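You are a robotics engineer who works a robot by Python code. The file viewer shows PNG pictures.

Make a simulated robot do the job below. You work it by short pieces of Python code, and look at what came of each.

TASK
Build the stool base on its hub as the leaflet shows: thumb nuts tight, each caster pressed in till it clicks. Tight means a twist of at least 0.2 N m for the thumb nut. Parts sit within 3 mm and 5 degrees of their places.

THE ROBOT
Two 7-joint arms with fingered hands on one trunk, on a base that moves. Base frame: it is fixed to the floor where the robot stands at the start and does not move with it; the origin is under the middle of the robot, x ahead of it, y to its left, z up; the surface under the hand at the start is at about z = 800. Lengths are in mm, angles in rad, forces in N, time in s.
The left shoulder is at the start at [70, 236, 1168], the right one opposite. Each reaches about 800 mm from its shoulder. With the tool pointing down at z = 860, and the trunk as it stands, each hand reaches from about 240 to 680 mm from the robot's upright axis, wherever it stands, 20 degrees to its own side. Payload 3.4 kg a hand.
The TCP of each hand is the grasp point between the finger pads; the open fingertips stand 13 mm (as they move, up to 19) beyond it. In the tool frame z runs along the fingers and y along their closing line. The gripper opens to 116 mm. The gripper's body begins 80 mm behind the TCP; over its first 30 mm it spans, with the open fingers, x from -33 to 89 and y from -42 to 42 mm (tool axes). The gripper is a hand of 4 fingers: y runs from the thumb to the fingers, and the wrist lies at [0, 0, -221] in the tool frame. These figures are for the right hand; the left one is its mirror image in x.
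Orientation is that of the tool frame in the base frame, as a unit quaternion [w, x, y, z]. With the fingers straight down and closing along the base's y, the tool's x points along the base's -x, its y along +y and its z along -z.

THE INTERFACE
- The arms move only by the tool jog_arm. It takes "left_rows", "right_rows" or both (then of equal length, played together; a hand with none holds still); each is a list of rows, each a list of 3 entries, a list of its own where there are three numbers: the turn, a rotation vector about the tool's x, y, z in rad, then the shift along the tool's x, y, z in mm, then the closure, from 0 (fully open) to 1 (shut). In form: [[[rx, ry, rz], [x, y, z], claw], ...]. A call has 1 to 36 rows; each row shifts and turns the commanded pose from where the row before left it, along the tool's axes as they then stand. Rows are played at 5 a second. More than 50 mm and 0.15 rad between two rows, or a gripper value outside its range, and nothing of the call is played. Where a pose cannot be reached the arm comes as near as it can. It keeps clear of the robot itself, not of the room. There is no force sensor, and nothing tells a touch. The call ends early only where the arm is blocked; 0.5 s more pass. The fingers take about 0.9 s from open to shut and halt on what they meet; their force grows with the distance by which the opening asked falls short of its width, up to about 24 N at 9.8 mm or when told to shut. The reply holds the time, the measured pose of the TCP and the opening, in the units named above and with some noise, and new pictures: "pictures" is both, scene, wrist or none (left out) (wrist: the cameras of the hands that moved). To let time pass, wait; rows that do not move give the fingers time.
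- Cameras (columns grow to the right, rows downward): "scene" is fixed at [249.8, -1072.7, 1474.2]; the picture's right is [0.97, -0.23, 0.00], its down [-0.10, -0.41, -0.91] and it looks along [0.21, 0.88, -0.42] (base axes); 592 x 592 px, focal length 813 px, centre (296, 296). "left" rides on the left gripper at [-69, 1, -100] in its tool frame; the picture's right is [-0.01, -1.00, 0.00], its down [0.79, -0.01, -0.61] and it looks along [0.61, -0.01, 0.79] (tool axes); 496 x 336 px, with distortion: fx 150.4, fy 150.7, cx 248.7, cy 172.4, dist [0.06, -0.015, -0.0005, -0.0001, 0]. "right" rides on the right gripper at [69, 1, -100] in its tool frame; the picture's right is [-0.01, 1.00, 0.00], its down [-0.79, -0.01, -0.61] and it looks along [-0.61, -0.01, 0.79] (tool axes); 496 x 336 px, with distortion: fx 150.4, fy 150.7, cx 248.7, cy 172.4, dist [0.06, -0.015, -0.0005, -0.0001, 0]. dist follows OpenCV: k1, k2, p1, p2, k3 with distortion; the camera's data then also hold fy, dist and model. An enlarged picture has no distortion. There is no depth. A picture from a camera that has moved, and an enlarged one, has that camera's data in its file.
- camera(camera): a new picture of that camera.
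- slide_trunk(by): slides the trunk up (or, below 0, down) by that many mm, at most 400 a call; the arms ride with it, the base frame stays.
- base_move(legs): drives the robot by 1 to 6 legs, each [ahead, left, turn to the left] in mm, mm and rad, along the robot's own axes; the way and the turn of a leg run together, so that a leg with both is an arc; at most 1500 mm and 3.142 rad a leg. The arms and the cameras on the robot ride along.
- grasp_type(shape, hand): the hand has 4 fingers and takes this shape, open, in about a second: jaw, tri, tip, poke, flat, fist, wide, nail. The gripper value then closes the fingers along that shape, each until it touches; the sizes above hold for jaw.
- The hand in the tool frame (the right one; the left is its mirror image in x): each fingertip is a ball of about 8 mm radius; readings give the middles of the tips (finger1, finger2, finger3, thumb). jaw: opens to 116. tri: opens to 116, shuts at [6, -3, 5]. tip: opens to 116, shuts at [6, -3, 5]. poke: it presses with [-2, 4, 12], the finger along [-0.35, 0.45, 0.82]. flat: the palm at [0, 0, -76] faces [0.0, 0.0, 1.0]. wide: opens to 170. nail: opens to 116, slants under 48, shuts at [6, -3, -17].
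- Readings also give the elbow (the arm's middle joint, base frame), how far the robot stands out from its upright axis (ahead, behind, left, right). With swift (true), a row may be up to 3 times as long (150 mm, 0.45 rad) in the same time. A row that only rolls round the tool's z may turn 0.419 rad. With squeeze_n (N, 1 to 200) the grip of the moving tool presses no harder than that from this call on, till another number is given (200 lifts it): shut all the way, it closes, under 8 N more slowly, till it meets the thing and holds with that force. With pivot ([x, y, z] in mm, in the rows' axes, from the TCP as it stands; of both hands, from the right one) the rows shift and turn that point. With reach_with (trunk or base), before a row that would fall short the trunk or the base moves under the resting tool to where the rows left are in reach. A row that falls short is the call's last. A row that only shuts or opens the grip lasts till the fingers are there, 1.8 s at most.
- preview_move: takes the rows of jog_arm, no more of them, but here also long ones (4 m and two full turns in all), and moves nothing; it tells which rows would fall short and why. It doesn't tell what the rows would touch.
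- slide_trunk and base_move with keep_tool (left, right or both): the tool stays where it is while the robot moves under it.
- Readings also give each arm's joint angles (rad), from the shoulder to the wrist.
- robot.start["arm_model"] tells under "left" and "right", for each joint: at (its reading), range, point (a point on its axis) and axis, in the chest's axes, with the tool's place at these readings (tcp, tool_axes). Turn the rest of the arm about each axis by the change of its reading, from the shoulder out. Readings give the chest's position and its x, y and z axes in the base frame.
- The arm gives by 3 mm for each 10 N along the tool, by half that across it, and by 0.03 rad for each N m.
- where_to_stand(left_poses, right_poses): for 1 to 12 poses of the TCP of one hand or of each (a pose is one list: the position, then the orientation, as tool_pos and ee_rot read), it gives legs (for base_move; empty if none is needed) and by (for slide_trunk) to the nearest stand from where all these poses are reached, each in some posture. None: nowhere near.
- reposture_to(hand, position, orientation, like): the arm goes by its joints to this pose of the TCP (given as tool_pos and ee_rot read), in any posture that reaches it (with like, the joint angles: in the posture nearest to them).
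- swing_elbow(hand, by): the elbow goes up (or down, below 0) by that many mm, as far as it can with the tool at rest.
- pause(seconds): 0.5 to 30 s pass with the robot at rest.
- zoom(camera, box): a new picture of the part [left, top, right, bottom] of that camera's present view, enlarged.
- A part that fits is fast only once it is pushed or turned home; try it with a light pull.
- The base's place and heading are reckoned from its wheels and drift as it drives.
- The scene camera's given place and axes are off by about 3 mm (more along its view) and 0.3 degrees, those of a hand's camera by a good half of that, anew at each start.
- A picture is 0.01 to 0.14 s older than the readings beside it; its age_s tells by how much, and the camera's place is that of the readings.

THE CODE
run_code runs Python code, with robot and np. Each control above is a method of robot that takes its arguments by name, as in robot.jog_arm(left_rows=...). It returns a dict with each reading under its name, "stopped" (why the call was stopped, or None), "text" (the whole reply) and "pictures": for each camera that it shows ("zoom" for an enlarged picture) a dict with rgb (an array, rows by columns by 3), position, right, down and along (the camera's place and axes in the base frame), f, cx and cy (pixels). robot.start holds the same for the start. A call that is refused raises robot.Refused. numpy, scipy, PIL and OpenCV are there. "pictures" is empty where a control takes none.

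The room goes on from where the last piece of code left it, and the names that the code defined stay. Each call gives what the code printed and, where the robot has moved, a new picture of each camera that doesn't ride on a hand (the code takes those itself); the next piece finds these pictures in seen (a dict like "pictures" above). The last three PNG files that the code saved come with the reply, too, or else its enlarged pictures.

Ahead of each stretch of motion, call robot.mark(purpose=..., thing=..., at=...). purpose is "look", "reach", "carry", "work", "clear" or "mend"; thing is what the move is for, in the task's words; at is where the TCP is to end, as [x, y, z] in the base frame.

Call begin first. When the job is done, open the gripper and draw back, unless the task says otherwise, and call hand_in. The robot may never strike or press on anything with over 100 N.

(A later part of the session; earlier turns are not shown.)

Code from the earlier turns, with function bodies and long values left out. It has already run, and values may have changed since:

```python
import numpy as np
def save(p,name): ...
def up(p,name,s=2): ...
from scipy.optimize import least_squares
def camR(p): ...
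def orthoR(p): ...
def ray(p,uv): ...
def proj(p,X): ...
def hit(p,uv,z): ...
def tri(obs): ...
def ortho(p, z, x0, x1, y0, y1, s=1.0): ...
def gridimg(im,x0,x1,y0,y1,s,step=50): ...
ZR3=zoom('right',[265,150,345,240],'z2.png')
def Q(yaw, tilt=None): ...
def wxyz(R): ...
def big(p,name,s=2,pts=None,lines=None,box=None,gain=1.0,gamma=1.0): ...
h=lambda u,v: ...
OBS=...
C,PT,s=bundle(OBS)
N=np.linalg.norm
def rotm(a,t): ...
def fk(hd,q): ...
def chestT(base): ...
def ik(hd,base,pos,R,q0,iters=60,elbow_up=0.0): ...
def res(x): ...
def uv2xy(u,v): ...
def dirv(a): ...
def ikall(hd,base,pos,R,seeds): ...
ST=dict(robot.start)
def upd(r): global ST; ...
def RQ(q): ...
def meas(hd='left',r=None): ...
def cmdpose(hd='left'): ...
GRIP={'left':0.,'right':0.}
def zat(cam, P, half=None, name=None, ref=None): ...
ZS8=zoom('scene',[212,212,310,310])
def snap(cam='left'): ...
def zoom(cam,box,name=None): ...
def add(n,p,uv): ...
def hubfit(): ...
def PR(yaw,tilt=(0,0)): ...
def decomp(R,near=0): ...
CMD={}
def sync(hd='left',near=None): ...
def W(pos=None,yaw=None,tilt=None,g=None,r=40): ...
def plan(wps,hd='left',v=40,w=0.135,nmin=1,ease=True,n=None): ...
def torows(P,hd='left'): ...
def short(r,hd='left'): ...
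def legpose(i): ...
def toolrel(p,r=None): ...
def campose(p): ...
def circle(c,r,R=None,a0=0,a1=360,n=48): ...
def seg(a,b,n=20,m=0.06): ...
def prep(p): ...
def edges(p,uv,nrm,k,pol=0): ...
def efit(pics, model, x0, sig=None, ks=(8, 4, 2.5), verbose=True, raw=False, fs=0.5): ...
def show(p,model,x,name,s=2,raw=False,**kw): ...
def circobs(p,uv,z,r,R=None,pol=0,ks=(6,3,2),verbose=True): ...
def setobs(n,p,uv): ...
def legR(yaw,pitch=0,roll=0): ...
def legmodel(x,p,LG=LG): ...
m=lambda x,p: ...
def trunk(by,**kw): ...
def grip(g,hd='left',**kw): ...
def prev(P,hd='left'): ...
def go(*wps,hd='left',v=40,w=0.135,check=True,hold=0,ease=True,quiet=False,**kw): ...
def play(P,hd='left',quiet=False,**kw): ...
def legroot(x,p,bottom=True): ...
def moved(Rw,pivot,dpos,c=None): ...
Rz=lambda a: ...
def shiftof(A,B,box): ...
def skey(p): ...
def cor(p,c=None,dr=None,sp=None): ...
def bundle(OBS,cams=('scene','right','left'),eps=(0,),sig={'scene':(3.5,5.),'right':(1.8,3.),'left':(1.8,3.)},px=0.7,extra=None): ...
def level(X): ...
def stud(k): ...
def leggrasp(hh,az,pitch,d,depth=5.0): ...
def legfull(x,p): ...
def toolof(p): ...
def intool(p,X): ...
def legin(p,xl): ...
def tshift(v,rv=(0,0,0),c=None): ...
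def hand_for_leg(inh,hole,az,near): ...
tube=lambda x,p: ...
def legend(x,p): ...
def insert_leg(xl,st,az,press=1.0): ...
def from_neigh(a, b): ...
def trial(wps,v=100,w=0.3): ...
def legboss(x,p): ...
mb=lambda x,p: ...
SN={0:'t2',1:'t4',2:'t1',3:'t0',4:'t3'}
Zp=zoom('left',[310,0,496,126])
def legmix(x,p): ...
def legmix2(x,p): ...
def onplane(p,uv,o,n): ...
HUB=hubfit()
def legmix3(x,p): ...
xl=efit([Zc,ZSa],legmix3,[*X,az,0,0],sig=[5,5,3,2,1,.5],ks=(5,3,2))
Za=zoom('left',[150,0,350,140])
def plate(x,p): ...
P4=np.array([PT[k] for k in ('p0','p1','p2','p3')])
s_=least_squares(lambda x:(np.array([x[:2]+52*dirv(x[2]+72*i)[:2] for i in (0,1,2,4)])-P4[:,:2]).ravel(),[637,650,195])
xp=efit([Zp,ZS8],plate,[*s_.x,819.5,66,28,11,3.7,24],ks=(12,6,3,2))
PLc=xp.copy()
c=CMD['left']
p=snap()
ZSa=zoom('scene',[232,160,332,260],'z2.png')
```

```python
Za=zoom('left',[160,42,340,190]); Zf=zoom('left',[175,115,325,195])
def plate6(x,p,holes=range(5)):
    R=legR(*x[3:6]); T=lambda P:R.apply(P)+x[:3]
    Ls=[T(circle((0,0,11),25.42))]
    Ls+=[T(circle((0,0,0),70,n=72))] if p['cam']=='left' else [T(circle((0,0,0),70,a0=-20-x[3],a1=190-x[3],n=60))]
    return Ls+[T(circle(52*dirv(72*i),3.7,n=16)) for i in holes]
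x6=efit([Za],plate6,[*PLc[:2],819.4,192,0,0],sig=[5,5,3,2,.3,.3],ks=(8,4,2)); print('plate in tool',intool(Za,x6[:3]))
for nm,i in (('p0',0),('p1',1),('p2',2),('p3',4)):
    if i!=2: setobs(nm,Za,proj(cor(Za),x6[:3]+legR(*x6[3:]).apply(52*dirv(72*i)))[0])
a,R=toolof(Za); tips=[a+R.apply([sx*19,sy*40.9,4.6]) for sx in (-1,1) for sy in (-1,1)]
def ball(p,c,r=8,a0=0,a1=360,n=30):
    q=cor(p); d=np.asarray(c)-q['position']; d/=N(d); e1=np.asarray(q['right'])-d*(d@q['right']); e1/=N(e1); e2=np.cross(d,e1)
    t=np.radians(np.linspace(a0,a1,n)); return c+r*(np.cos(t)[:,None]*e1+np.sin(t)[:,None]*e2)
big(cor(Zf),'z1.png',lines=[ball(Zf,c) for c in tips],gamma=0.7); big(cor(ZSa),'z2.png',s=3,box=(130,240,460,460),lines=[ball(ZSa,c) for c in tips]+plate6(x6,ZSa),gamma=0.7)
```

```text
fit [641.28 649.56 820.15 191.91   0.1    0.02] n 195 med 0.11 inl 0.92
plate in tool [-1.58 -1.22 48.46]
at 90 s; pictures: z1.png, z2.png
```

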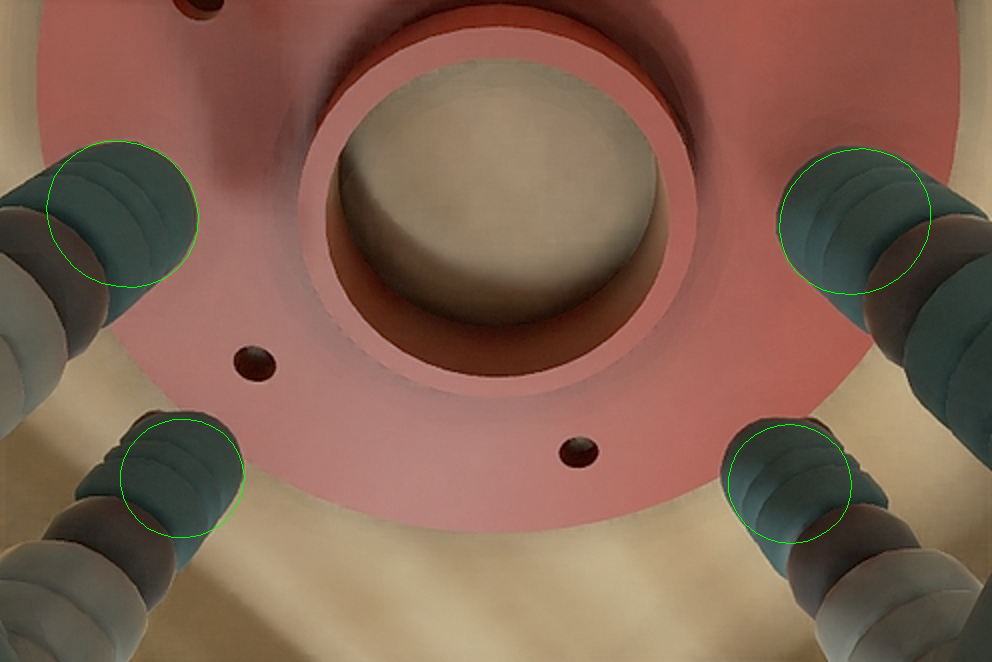

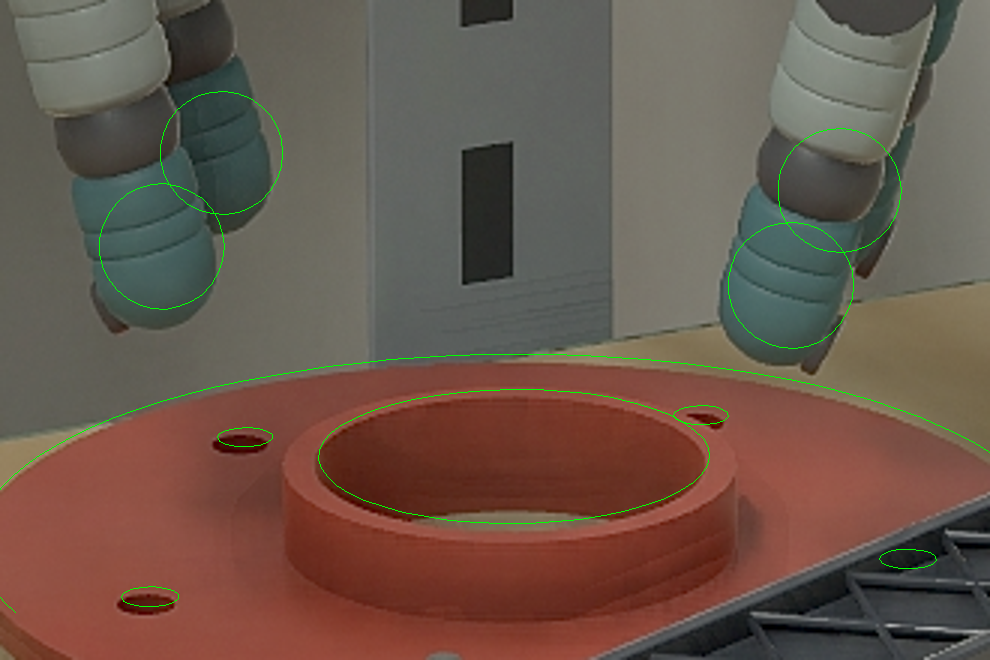

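```python
pos,yaw,t=tshift([-1.3,-1.4,34.2])
go(W(pos,yaw,t,g=0.47),v=12,hold=1)
ZSa=zoom('scene',[232,170,332,270]); big(ZSa,'z1.png',s=3,box=(130,240,460,460),gamma=0.7)
grip(1.0)
ZSb=zoom('scene',[232,170,332,270]); big(ZSb,'z2.png',s=3,box=(130,240,460,460),gamma=0.7)
BOXP=[140,42,360,215]
Zc=zoom('left',BOXP)
def plateH(x,p): 
    R=legR(*x[3:6]); T=lambda P:R.apply(P)+x[:3]
    return [T(circle((0,0,11),25.42)),T(circle((0,0,0),70,n=72))]+[T(circle(52*dirv(72*i),3.7,n=16)) for i in HOLES]
HOLES=[1,3,4]
x6b=efit([Zc],plateH,x6,sig=[5,5,3,2,1,1],ks=(10,5,2)); print('plate in tool',intool(Zc,x6b[:3])); show(Zc,plateH,x6b,'z3.png')
```

```text
t 91.0 pos [643.0, 651.1, 833.3] w 61.6 q [0.901, 1.726, -1.815, 0.749, -0.759, 1.093, -0.876] elbow [402.4, 510.0, 1178.0] stopped None
t 92.1 pos [643.4, 650.0, 834.4] w 45.5 q [0.899, 1.726, -1.813, 0.749, -0.763, 1.093, -0.874] elbow [402.4, 510.0, 1178.0] stopped None
[[-17.9, 30.9, 5.0], [18.7, 30.9, 4.6], [19.1, -31.8, 4.8], [-18.4, -31.1, 3.7]]
fit [641.95 649.64 818.9  192.05   0.02   0.02] n 164 med 0.12 inl 0.93
plate in tool [ 0.17  0.72 15.4 ]
at 92 s; pictures: scene, z1.png, z2.png, z3.png
```

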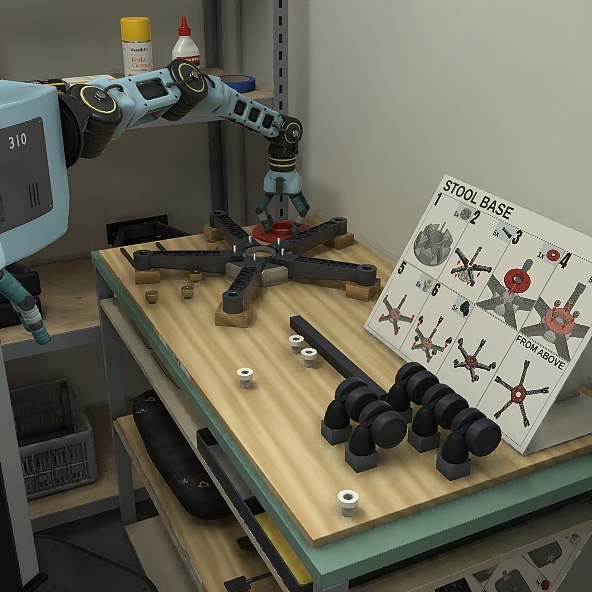

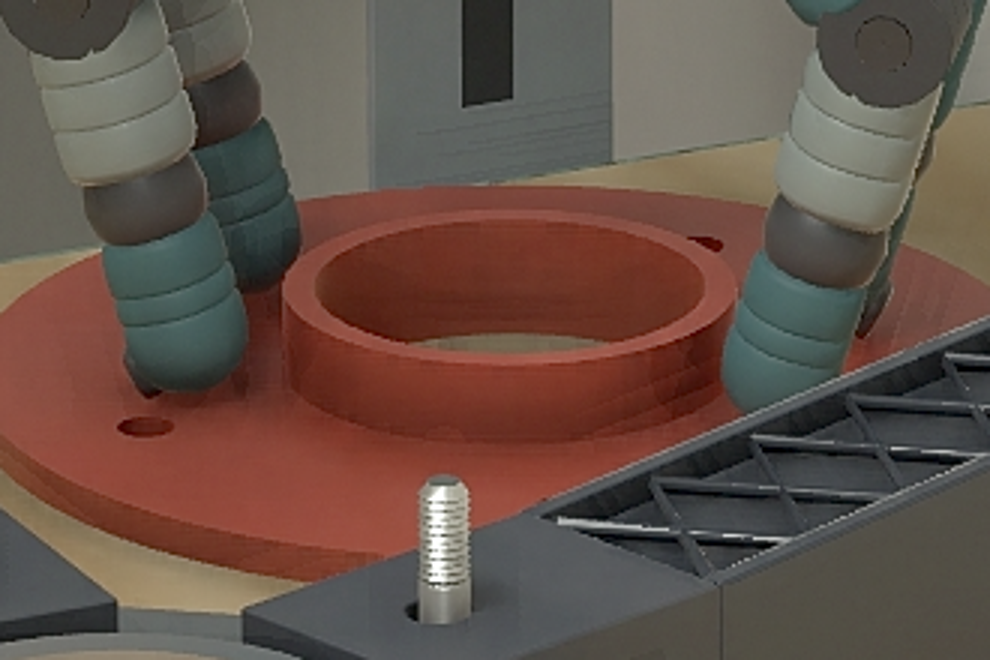

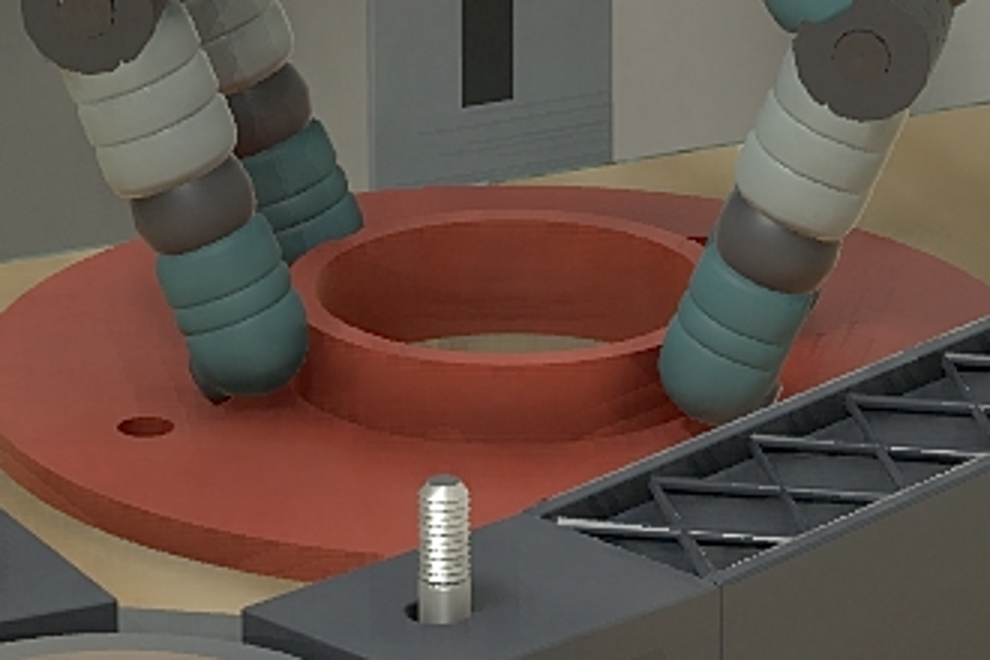

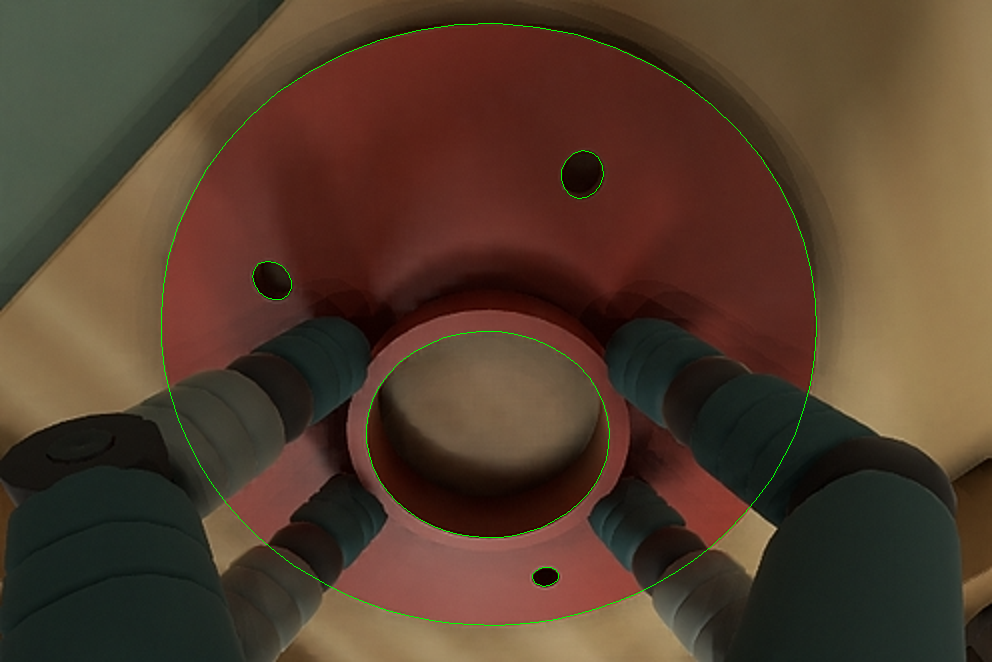

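```python
robot.mark(purpose='carry',thing='plate',at=[543,437,881])
c=CMD['left']
go(W(c[:3]+[0,0,15]),v=5,check=False)
Zc=zoom('left',BOXP)
x6c=efit([Zc],plateH,x6b+[0,0,14,0,0,0],sig=[5,5,3,2,2,2],ks=(10,5,2)); print('plate in tool',intool(Zc,x6c[:3]),ST['left_fingertips'])
ZSb=zoom('scene',[232,170,332,270]); big(ZSb,'z2.png',s=3,box=(110,200,480,460),gamma=0.7)
```

```text
t 93.7 pos [642.8, 650.4, 848.0] w 42.8 q [0.894, 1.768, -1.747, 0.789, -0.822, 1.119, -0.848] elbow [395.4, 514.6, 1186.8] stopped None
fit [640.32 649.57 834.42 191.75   0.53  -0.06] n 164 med 0.11 inl 0.9
plate in tool [ 0.4   0.78 15.02] [[-18.7, 28.1, 4.3], [18.5, 28.8, 4.8], [19.7, -27.9, 3.3], [-18.5, -27.6, 2.5]]
at 94 s; pictures: scene, z2.png
```

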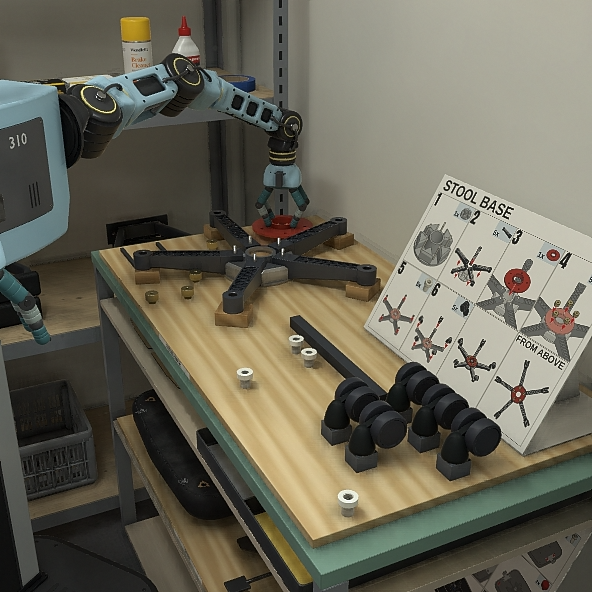

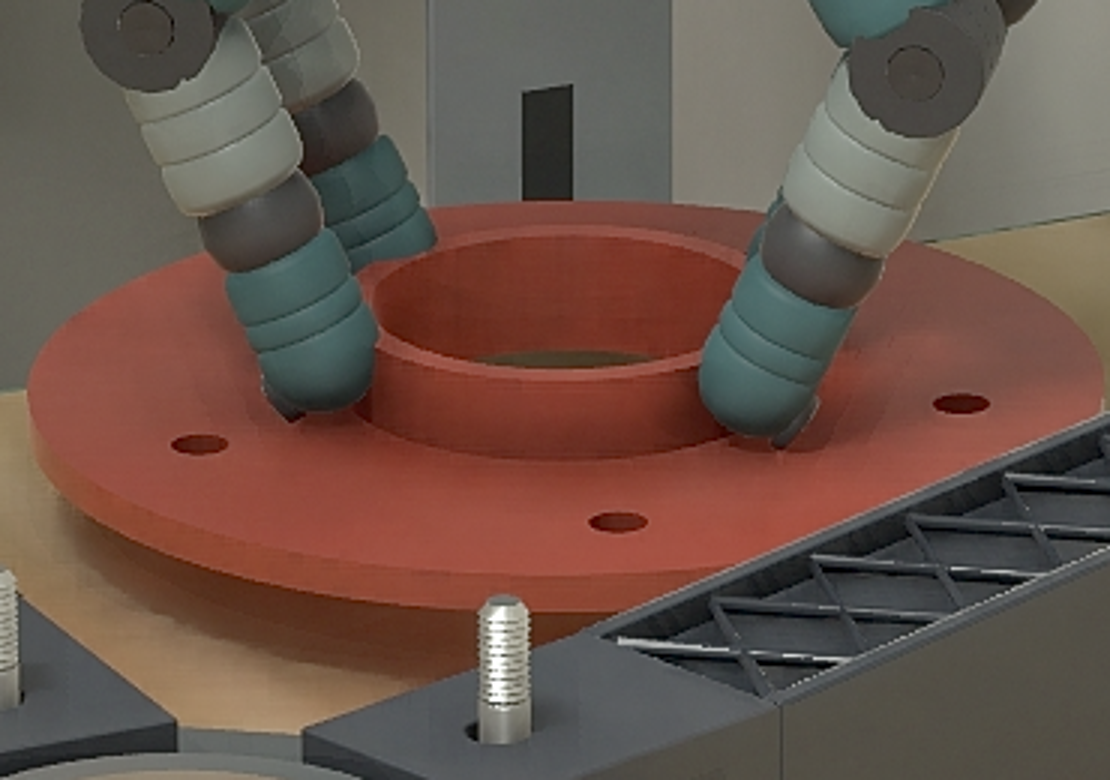

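```python
c=CMD['left']
tg=np.array([HUB[0]+1.3,HUB[1]+1.5,899.0])
go(W([c[0]-3,c[1]-6,910],r=25),W(tg+[0,0,11],c[3]-17.75,r=8),W(tg),v=26,hold=1)
Zc=zoom('left',BOXP)
x6c=efit([Zc],plateH,[*HUB[:2],885,174,0,0],sig=[5,5,3,2,2,2],ks=(10,5,2)); print('plate in tool',intool(Zc,x6c[:3]),ST['left_fingertips'])
big(cor(Zc),'z1.png',pts=[stud(i) for i in range(5)],gamma=0.7)
ZSb=zoom('scene',[208,195,308,295]); big(cor(ZSb),'z2.png',gamma=0.7,lines=plate6(x6c,ZSb))
```

```text
t 96.7 pos [543.8, 438.1, 901.0] w 42.7 q [0.733, 2.276, -1.347, 2.053, -1.267, 0.951, -0.243] elbow [306.0, 534.8, 1291.7] stopped None
fit [541.02 435.79 887.79 173.8    0.71  -0.02] n 167 med 0.15 inl 0.85
plate in tool [ 0.54  0.71 15.03] [[-18.7, 28.1, 4.3], [18.5, 28.8, 4.8], [19.7, -27.9, 3.3], [-18.5, -27.6, 2.5]]
at 97 s; pictures: scene, z1.png, z2.png
```

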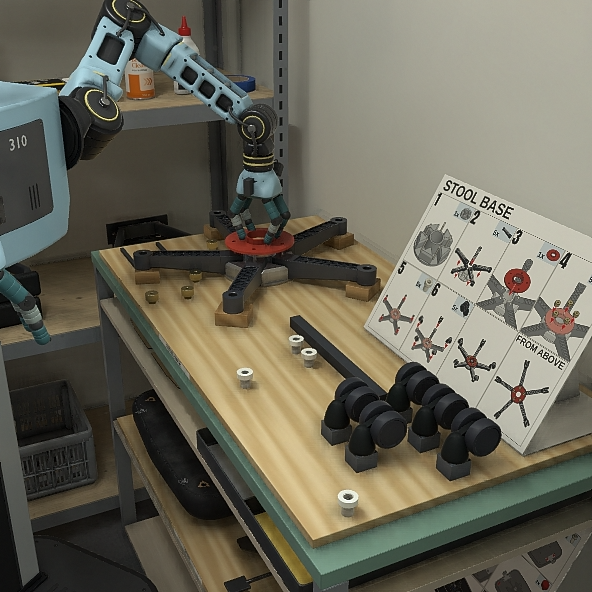

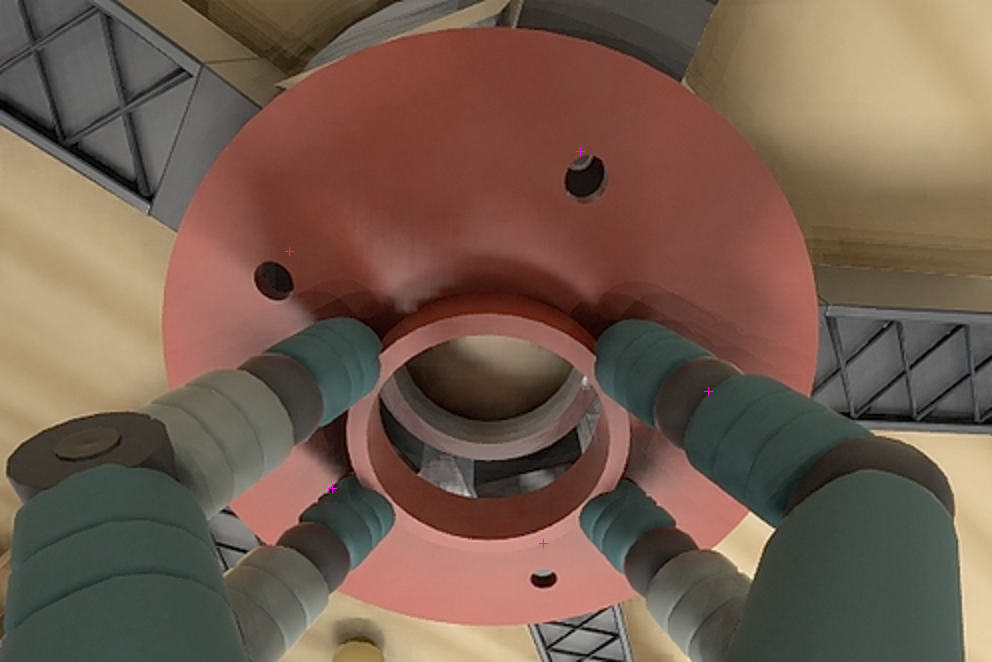

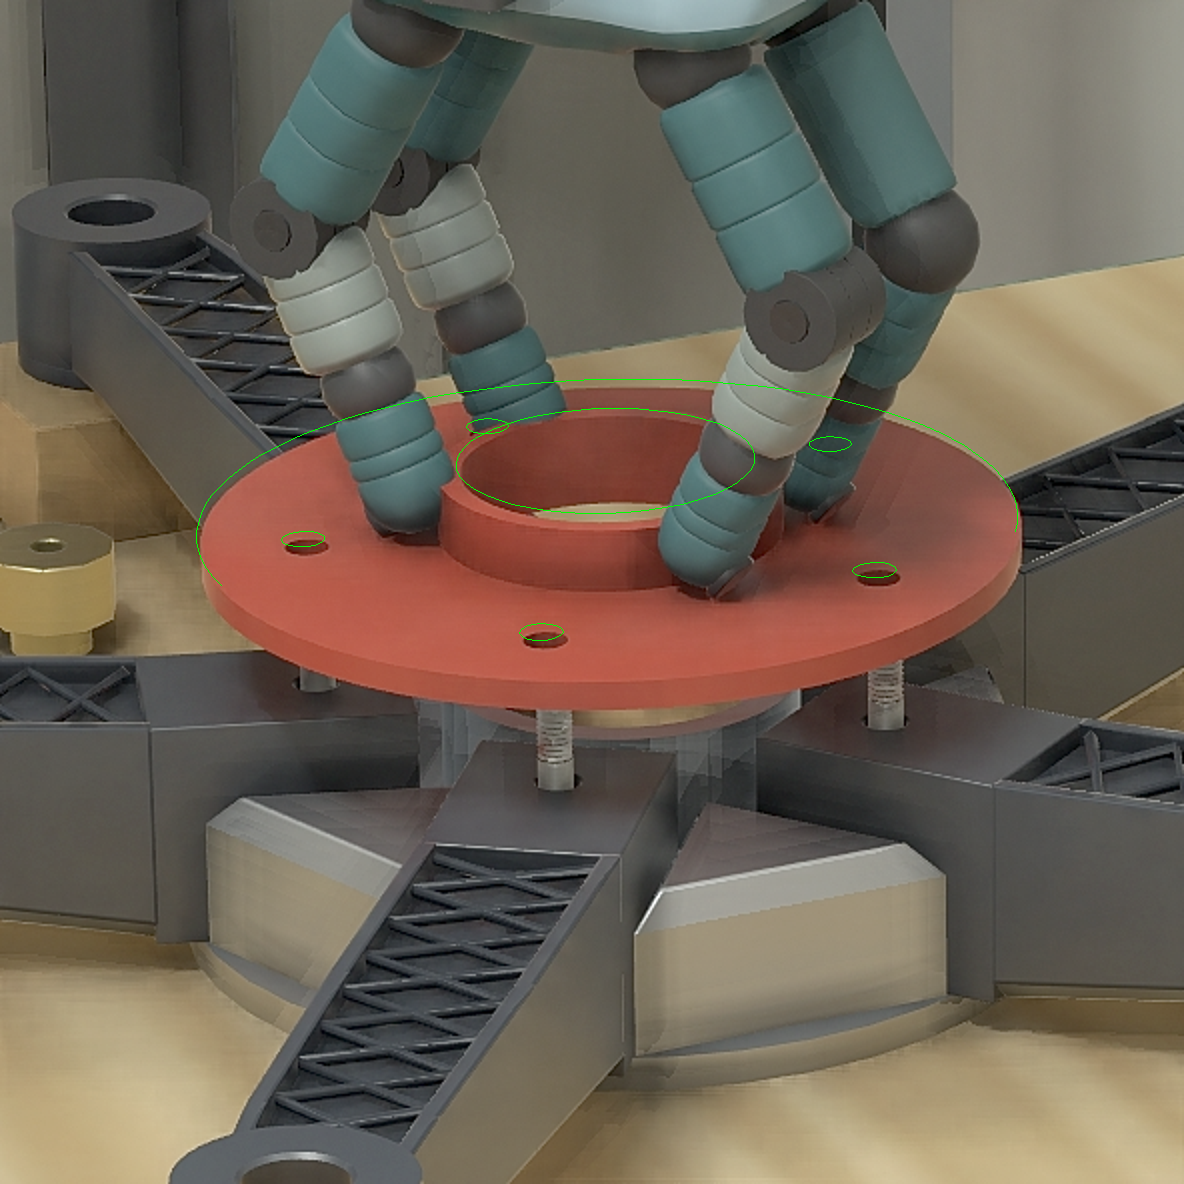

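```python
pt2=[o[0] for o in OBS['t2'] if o[0]['cam']=='left' and o[0]['f']<400][0]
tube2=lambda x,p:[circle([HUB[0],HUB[1],x[0]],r_,a0=-30,a1=100) if p['cam']=='left' else circle([HUB[0],HUB[1],x[0]],r_) for r_ in x[1:3]]
xt=efit([pt2,ZS8],tube2,[859,30.7,25.4],ks=(6,3,2))
Zh=zat('left',stud(0)[None],ref=snap()); Zt=zoom('left',[205,125,290,182])
def corS(p,sp): return cor(p,sp=np.asarray(sp))
def hubvis(x,p):
    if p is Zh: return [circle(stud(0)*[1,1,0]+[x[0],x[1],875.2],3.0,a0=175,a1=265,n=14),circle(stud(0)*[1,1,0]+[x[0],x[1],876.2],2.0,a0=175,a1=265,n=14)]
    return [circle([HUB[0]+x[0],HUB[1]+x[1],xt[0]],xt[2],a0=180,a1=280),circle([HUB[0]+x[0],HUB[1]+x[1],xt[0]],xt[1],a0=185,a1=275)]
xo=efit([Zt],hubvis,[-0.8,0],sig=[2,2],ks=(8,4,2))
show(Zt,hubvis,xo,'z1.png',gamma=0.6); show(Zh,hubvis,xo,'z2.png',s=4,box=(160,100,340,240),gamma=0.6)
xs=efit([ZSb],lambda x,p:plate6(np.r_[x[:4],x6c[4:]],p,holes=(0,1,2)),x6c[:4]+[0.8,0,-1,0],sig=[2,2,2,1],ks=(5,3,2))
```

```text
fit [859.36  30.8   25.21] n 183 med 0.44 inl 0.8
fit [-1.19 -0.62] n 98 med 0.23 inl 1.0
fit [541.38 434.87 886.7  173.84] n 154 med 0.19 inl 0.85
at 97 s; pictures: z1.png, z2.png
```

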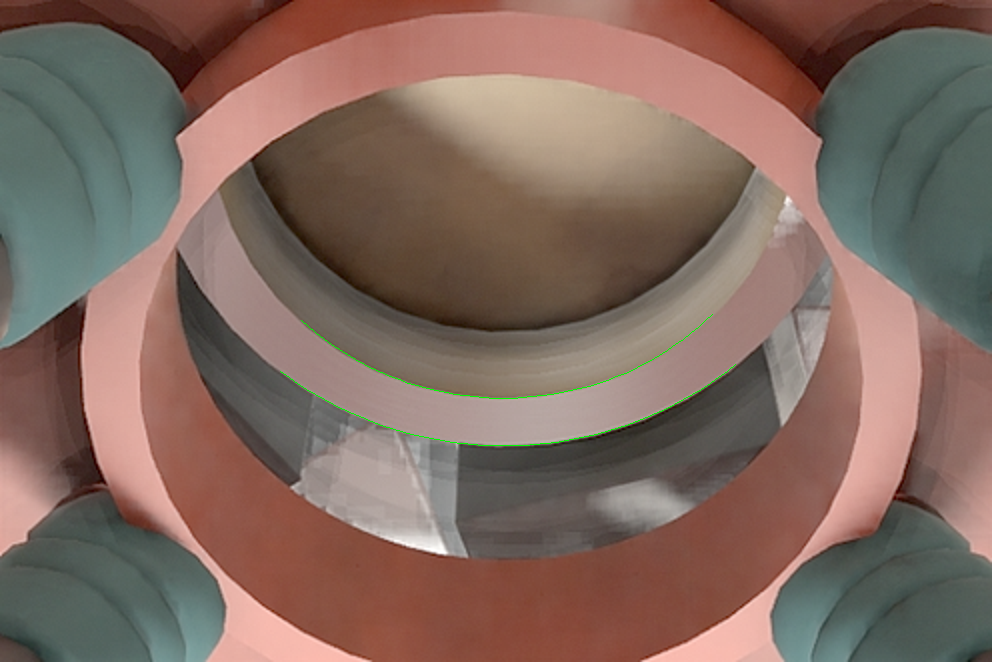

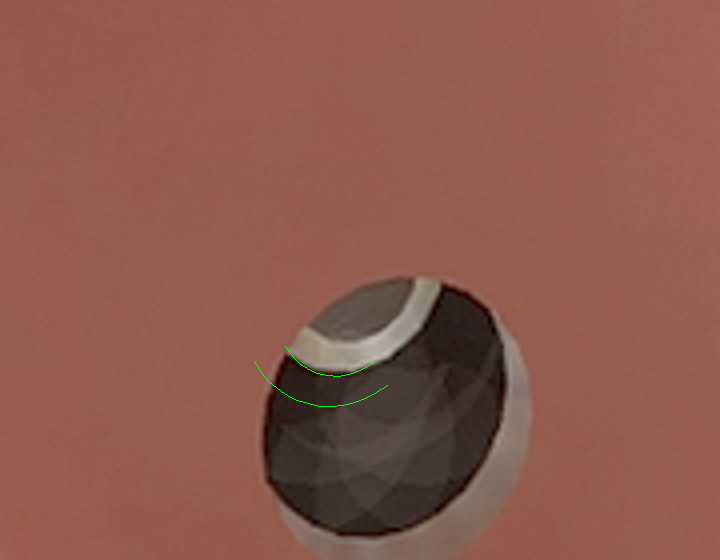

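```python
def hubvis(x,p):
    if p is Zh: return [circle(stud(0)*[1,1,0]+[x[0],x[1],875.2+x[2]],3.0,a0=215,a1=305,n=30),circle(stud(0)*[1,1,0]+[x[0],x[1],876.2+x[2]],2.0,a0=215,a1=305,n=30)]
    return [circle([HUB[0]+x[0],HUB[1]+x[1],xt[0]+x[2]],xt[2],a0=170,a1=290),circle([HUB[0]+x[0],HUB[1]+x[1],xt[0]+x[2]],xt[1],a0=180,a1=280)]
xo=efit([Zh,Zt],hubvis,[0,0.3,1.5],sig=[2,2,2],ks=(3,2,2))
show(Zt,hubvis,xo,'z1.png',gamma=0.6); show(Zh,hubvis,xo,'z2.png',s=4,box=(160,100,340,240),gamma=0.6)
print('plate in hub frame',x6c[:3]-xo,'scene',xs,'hub',HUB)
```

```text
fit [-0.39  0.34  1.84] n 159 med 0.21 inl 0.99
plate in hub frame [541.41 435.46 885.95] scene [541.38 434.87 886.7  173.84] hub [543.08 437.39  51.97  30.01]
at 97 s; pictures: z1.png, z2.png
```

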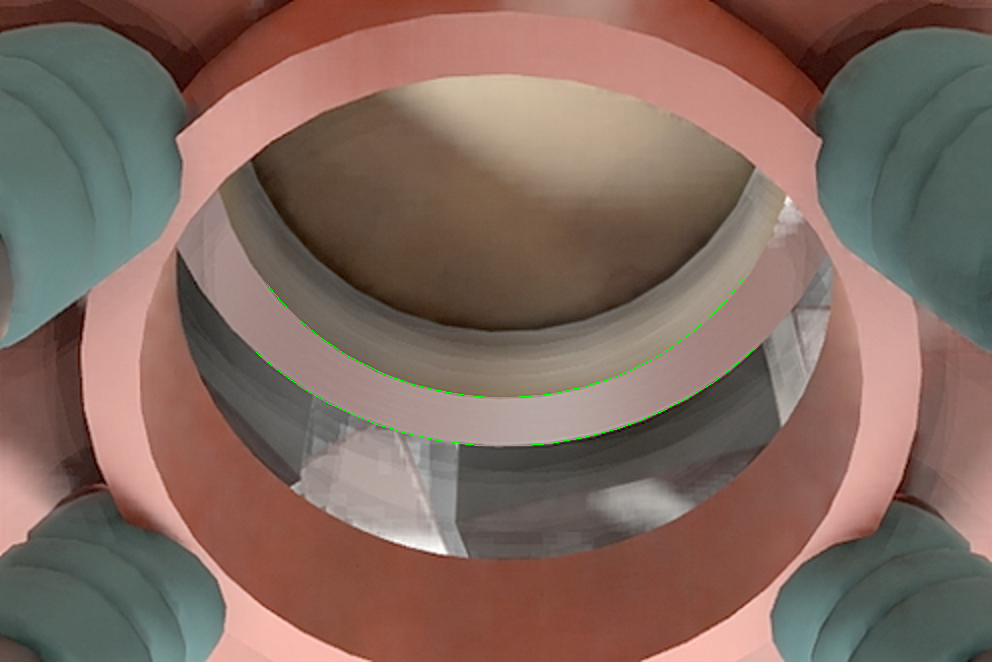

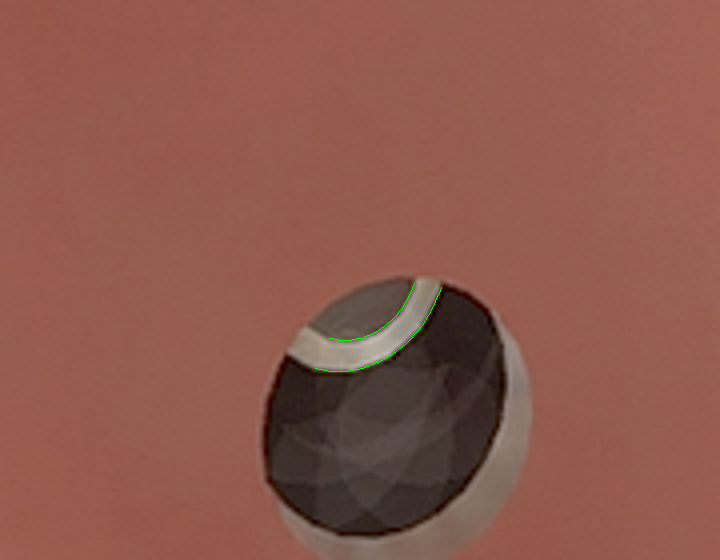

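```python
Rw=legR(174.0)*legR(x6c[3],x6c[4]*0.8,x6c[5]).inv()
pos,yaw,t=moved(Rw,np.array([541.4,435.4,884]),[1.68,2.0,0])
robot.mark(purpose='carry',thing='plate',at=[float(pos[0]),float(pos[1]),878])
P1=plan([W(pos-[0,0,1.5],yaw,t)],v=3,ease=False)
c0=CMD['left'].copy(); CMD['left']=P1[-1].copy(); P2=plan([W(pos-[0,0,21.2])],v=4.5); CMD['left']=c0
play(np.r_[P1,P2,P2[-1:]])
Zc=zoom('left',BOXP); big(Zc,'z1.png',gamma=0.7)
x6d=efit([Zc],plateH,[*HUB[:2],866,174,0,0],sig=[5,5,3,2,2,2],ks=(10,5,2)); print('plate in tool',intool(Zc,x6d[:3]))
ZSb=zoom('scene',[208,205,308,305]); big(ZSb,'z2.png',gamma=0.7)
```

```text
t 98.7 pos [544.8, 438.7, 880.0] w 42.6 q [0.735, 2.22, -1.395, 2.018, -1.302, 0.92, -0.234] elbow [320.1, 535.3, 1282.7] stopped None
fit [543.34 438.69 865.28 173.75   0.06  -0.05] n 166 med 0.18 inl 0.82
plate in tool [ 0.57  0.66 15.  ]
at 99 s; pictures: scene, z1.png, z2.png
```

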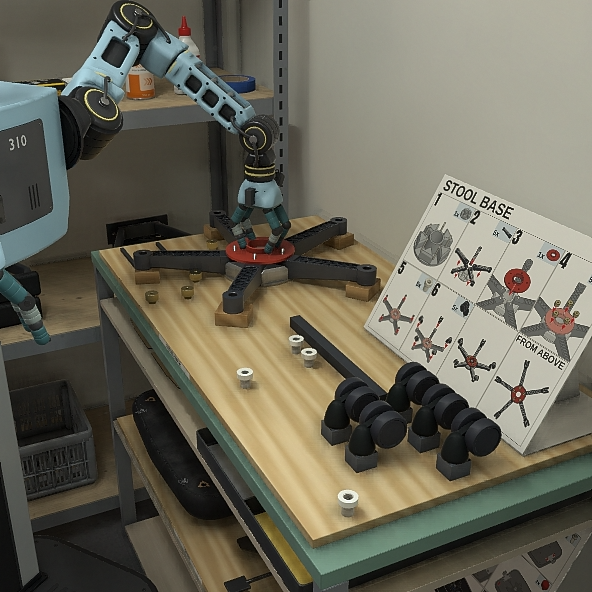

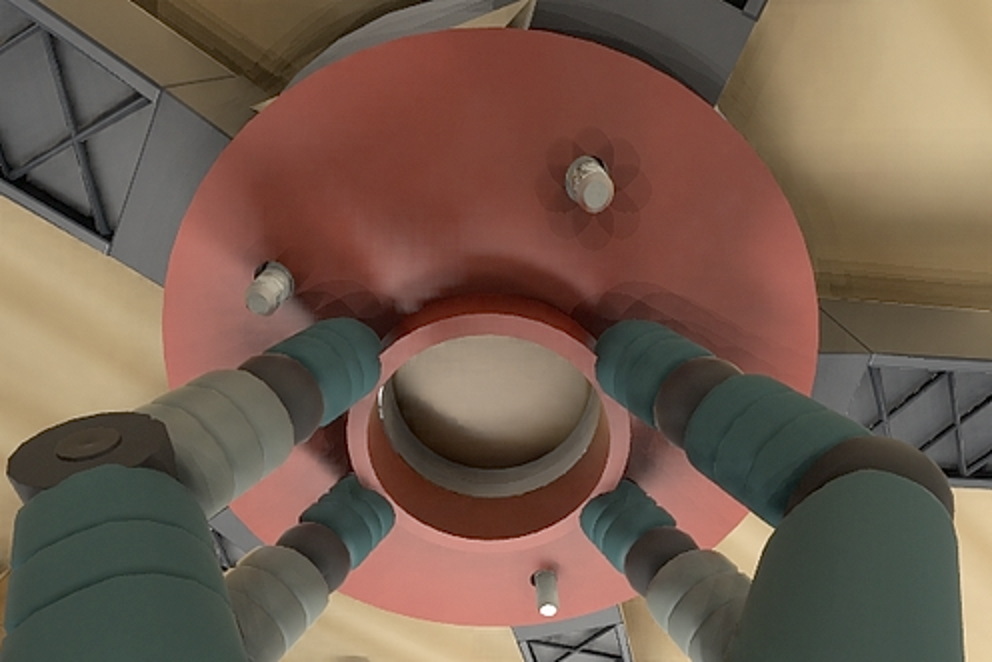

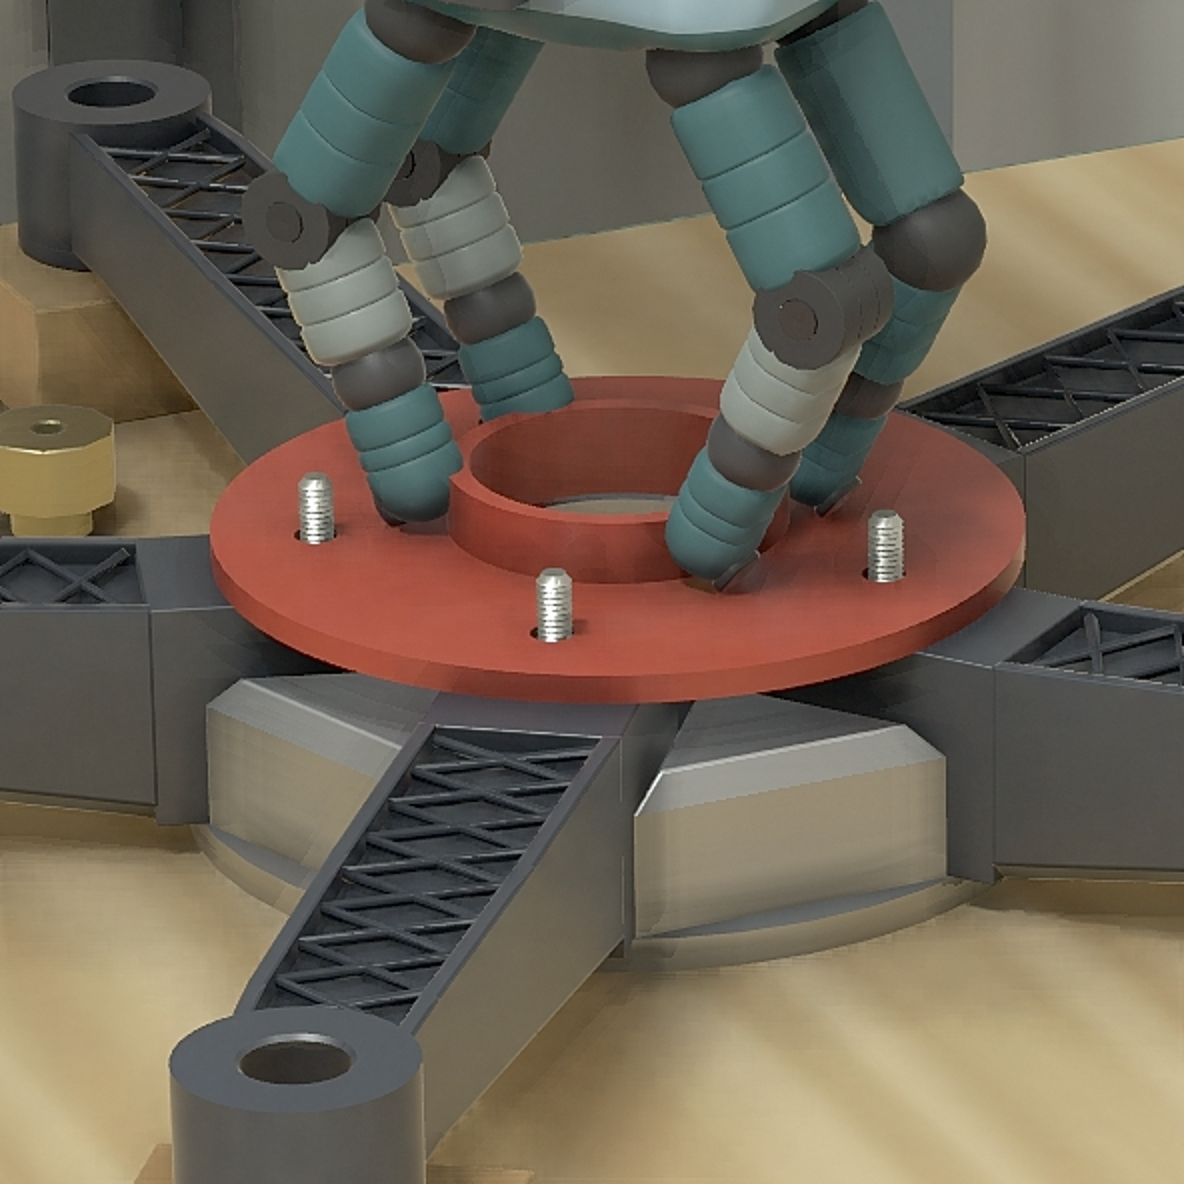

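```python
robot.mark(purpose='clear',thing='plate',at=[545,439,1060])
grip(0.54)
trunk(180)
robot.mark(purpose='reach',thing='thumb nut',at=[407,423,834])
r=upd(robot.grasp_type(shape='tip',hand='left')); print(r['text'])
GRIP['left']=0.; CMD['left'][6]=0
p=snap(); big(cor(p),'l.png',pts=[stud(i) for i in range(5)]+[PT['n%d'%i] for i in range(1,6)])
ZSb=zoom('scene',[190,70,320,200],'z2.png')
ZHub=zoom('scene',[208,205,308,305],'z3.png')
```

```text
t 99.8 pos [544.6, 438.7, 879.9] w 51.5 q [0.735, 2.22, -1.395, 2.018, -1.302, 0.918, -0.234] elbow [320.1, 535.3, 1282.7] stopped None
[[-19.0, 32.1, 4.5], [19.1, 34.4, 5.4], [18.9, -32.7, 3.8], [-18.6, -32.5, 3.7]]
t 102.7 pos [544.2, 439.3, 1057.4] w 53.1 q [0.744, 2.215, -1.403, 2.016, -1.311, 0.92, -0.23] elbow [317.1, 534.7, 1459.0] stopped None
t: 103.6
left_tool_pos: [544.2, 439.3, 1057.8]
left_ee_rot: [-0.006, -0.41, 0.912, 0.001]
left_grip_width: 115.1
left_shape: tip
left_fingertips: [[-18.5, 66.3, 4.9], [18.7, 64.9, 4.8], [18.8, -65.3, 5.2], [-18.3, -64.8, 4.9]]
left_joint angles: [0.744, 2.215, -1.403, 2.016, -1.309, 0.92, -0.23]
left_elbow: [318.0, 533.0, 1461.8]
right_tool_pos: [90.7, -249.5, 1244.4]
right_ee_rot: [0.001, 0.572, 0.82, 0.0]
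right_grip_width: 115.8
right_shape: jaw
right_fingertips: [[18.8, 65.8, 4.7], [-19.4, 66.7, 5.3], [-18.7, -65.9, 4.5], [18.8, -66.4, 6.1]]
right_joint angles: [1.775, 1.312, -1.361, 2.286, 1.883, -1.836, -0.073]
right_elbow: [-199.9, -300.4, 1374.5]
trunk travel left (down, up): [-859.0, 81.0]
robot x, y, heading: [17.7, 171.2, -0.746]
stands out: [398.0, 263.0, 653.0, 558.0]
chest position: [15.9, 171.2, 1352.8]
chest axes: [[0.7357, -0.6774, -0.0011], [0.6774, 0.7357, -0.0006], [0.0012, -0.0003, 1.0]]
at 104 s; pictures: scene, l.png, z2.png, z3.png
```

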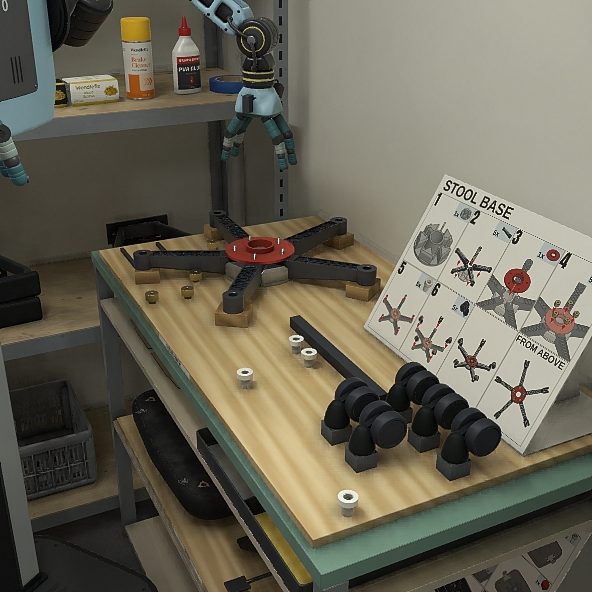

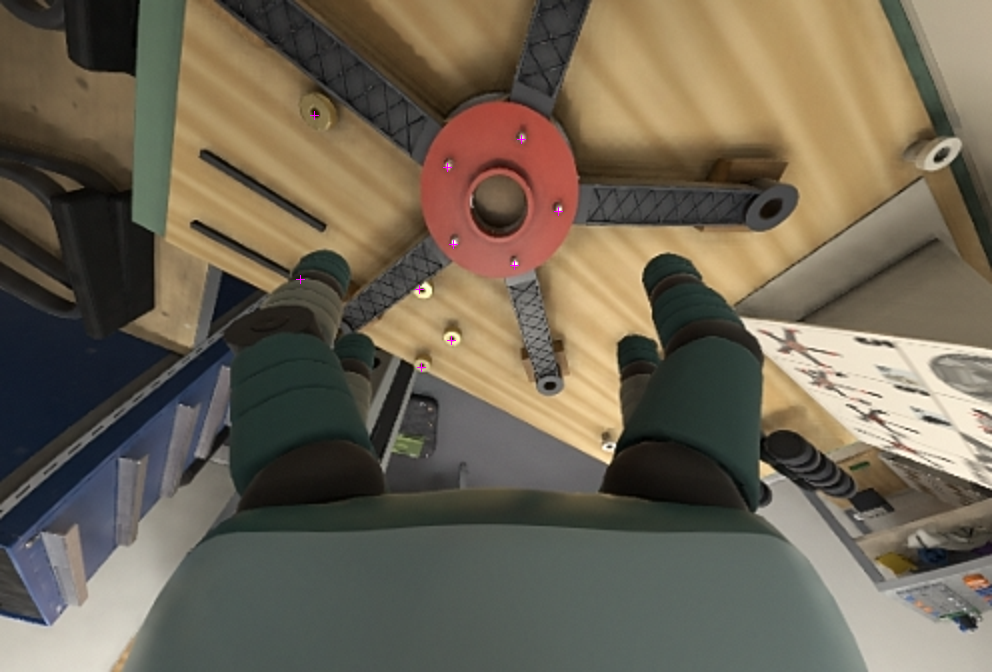

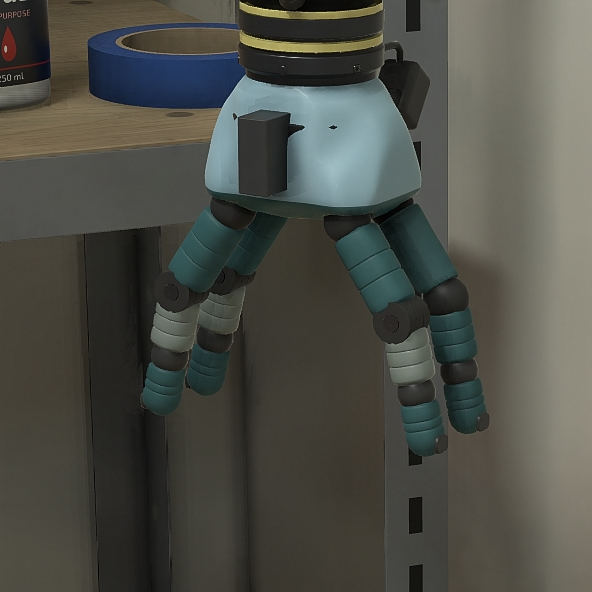

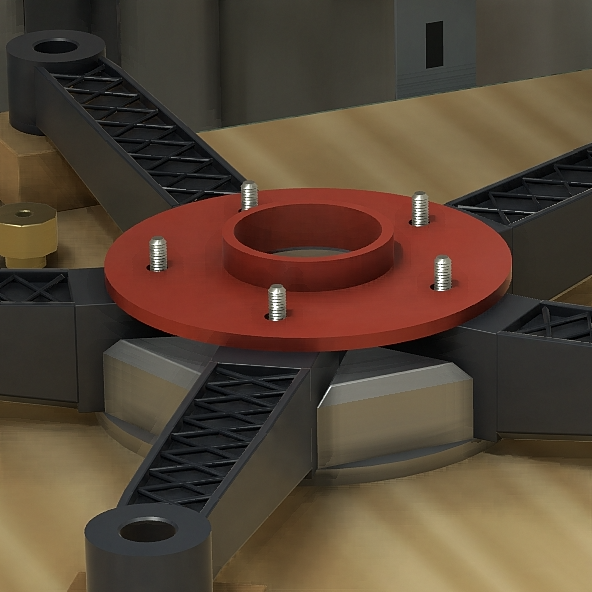

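```python
P0=p
Zh=zat('left',np.array([stud(i) for i in range(5)]),ref=p,half=46)
for kk in range(5): setobs(SN[kk],Zh,circobs(Zh,proj(cor(Zh),stud(kk))[0],876.2,2.0,ks=(4,2,1.5)))
def boss(k): return np.r_[HUB[:2],871.5]+235*dirv(HUB[3]+72*k)
ZB3=zat('left',boss(3)[None],ref=p); ZB4=zat('left',boss(4)[None],ref=p); ZF=zoom('left',[413,50,496,106]); Zn=zoom('left',[185,135,268,191]); Zn5=zat('left',PT['n5'][None],ref=p)
ZSB=zoom('scene',[120,195,385,325])
for kk,Z in ((3,ZB3),(4,ZB4)): setobs('B%d'%kk,Z,circobs(Z,proj(cor(Z),boss(kk))[0],871.5,19,ks=(14,7,3,2)))
ZSk={}
for kk in range(5):
    Z=zat('scene',boss(kk)[None]); ZSk[kk]=Z; setobs('B%d'%kk,Z,circobs(Z,proj(cor(Z),boss(kk))[0],871.5,19,ks=(8,4,2)))
setobs('s5',ZF,circobs(ZF,proj(cor(ZF),[844,211,840])[0],840.2,12.5,ks=(14,7,3,2))); setobs('s5',ZR3,circobs(ZR3,(241,268),840.2,12.5,ks=(3,2)))
big(cor(Zn),'z1.png',pts=[PT['n%d'%i] for i in (1,2,3)]); big(ZF,'z2.png'); big(cor(Zn5),'z3.png',pts=[PT['n5']])
```

```text
fit [589.46 463.5    1.98] n 48 med 0.04 inl 1.0
fit [533.9  488.39   1.98] n 48 med 0.07 inl 1.0
fit [493.05 443.25   1.97] n 48 med 0.05 inl 1.0
fit [523.28 390.44   2.03] n 48 med 0.08 inl 1.0
fit [582.92 402.93   1.97] n 48 med 0.04 inl 1.0
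fit [449.64 224.75  18.82] n 48 med 0.1 inl 0.94
fit [717.46 280.78  18.85] n 48 med 0.05 inl 1.0
fit [744.81 551.67  18.95] n 48 med 0.13 inl 0.98
fit [492.38 663.67  18.94] n 48 med 0.09 inl 0.96
fit [308.54 457.03  18.97] n 44 med 0.07 inl 0.93
fit [447.09 219.88  18.95] n 47 med 0.11 inl 0.89
fit [716.38 276.79  18.96] n 48 med 0.08 inl 0.94
fit [842.44 209.9   11.56] n 26 med 1.49 inl 0.27
fit [844.2  210.38   8.56] n 48 med 0.51 inl 0.65
at 104 s; pictures: z1.png, z2.png, z3.png
```

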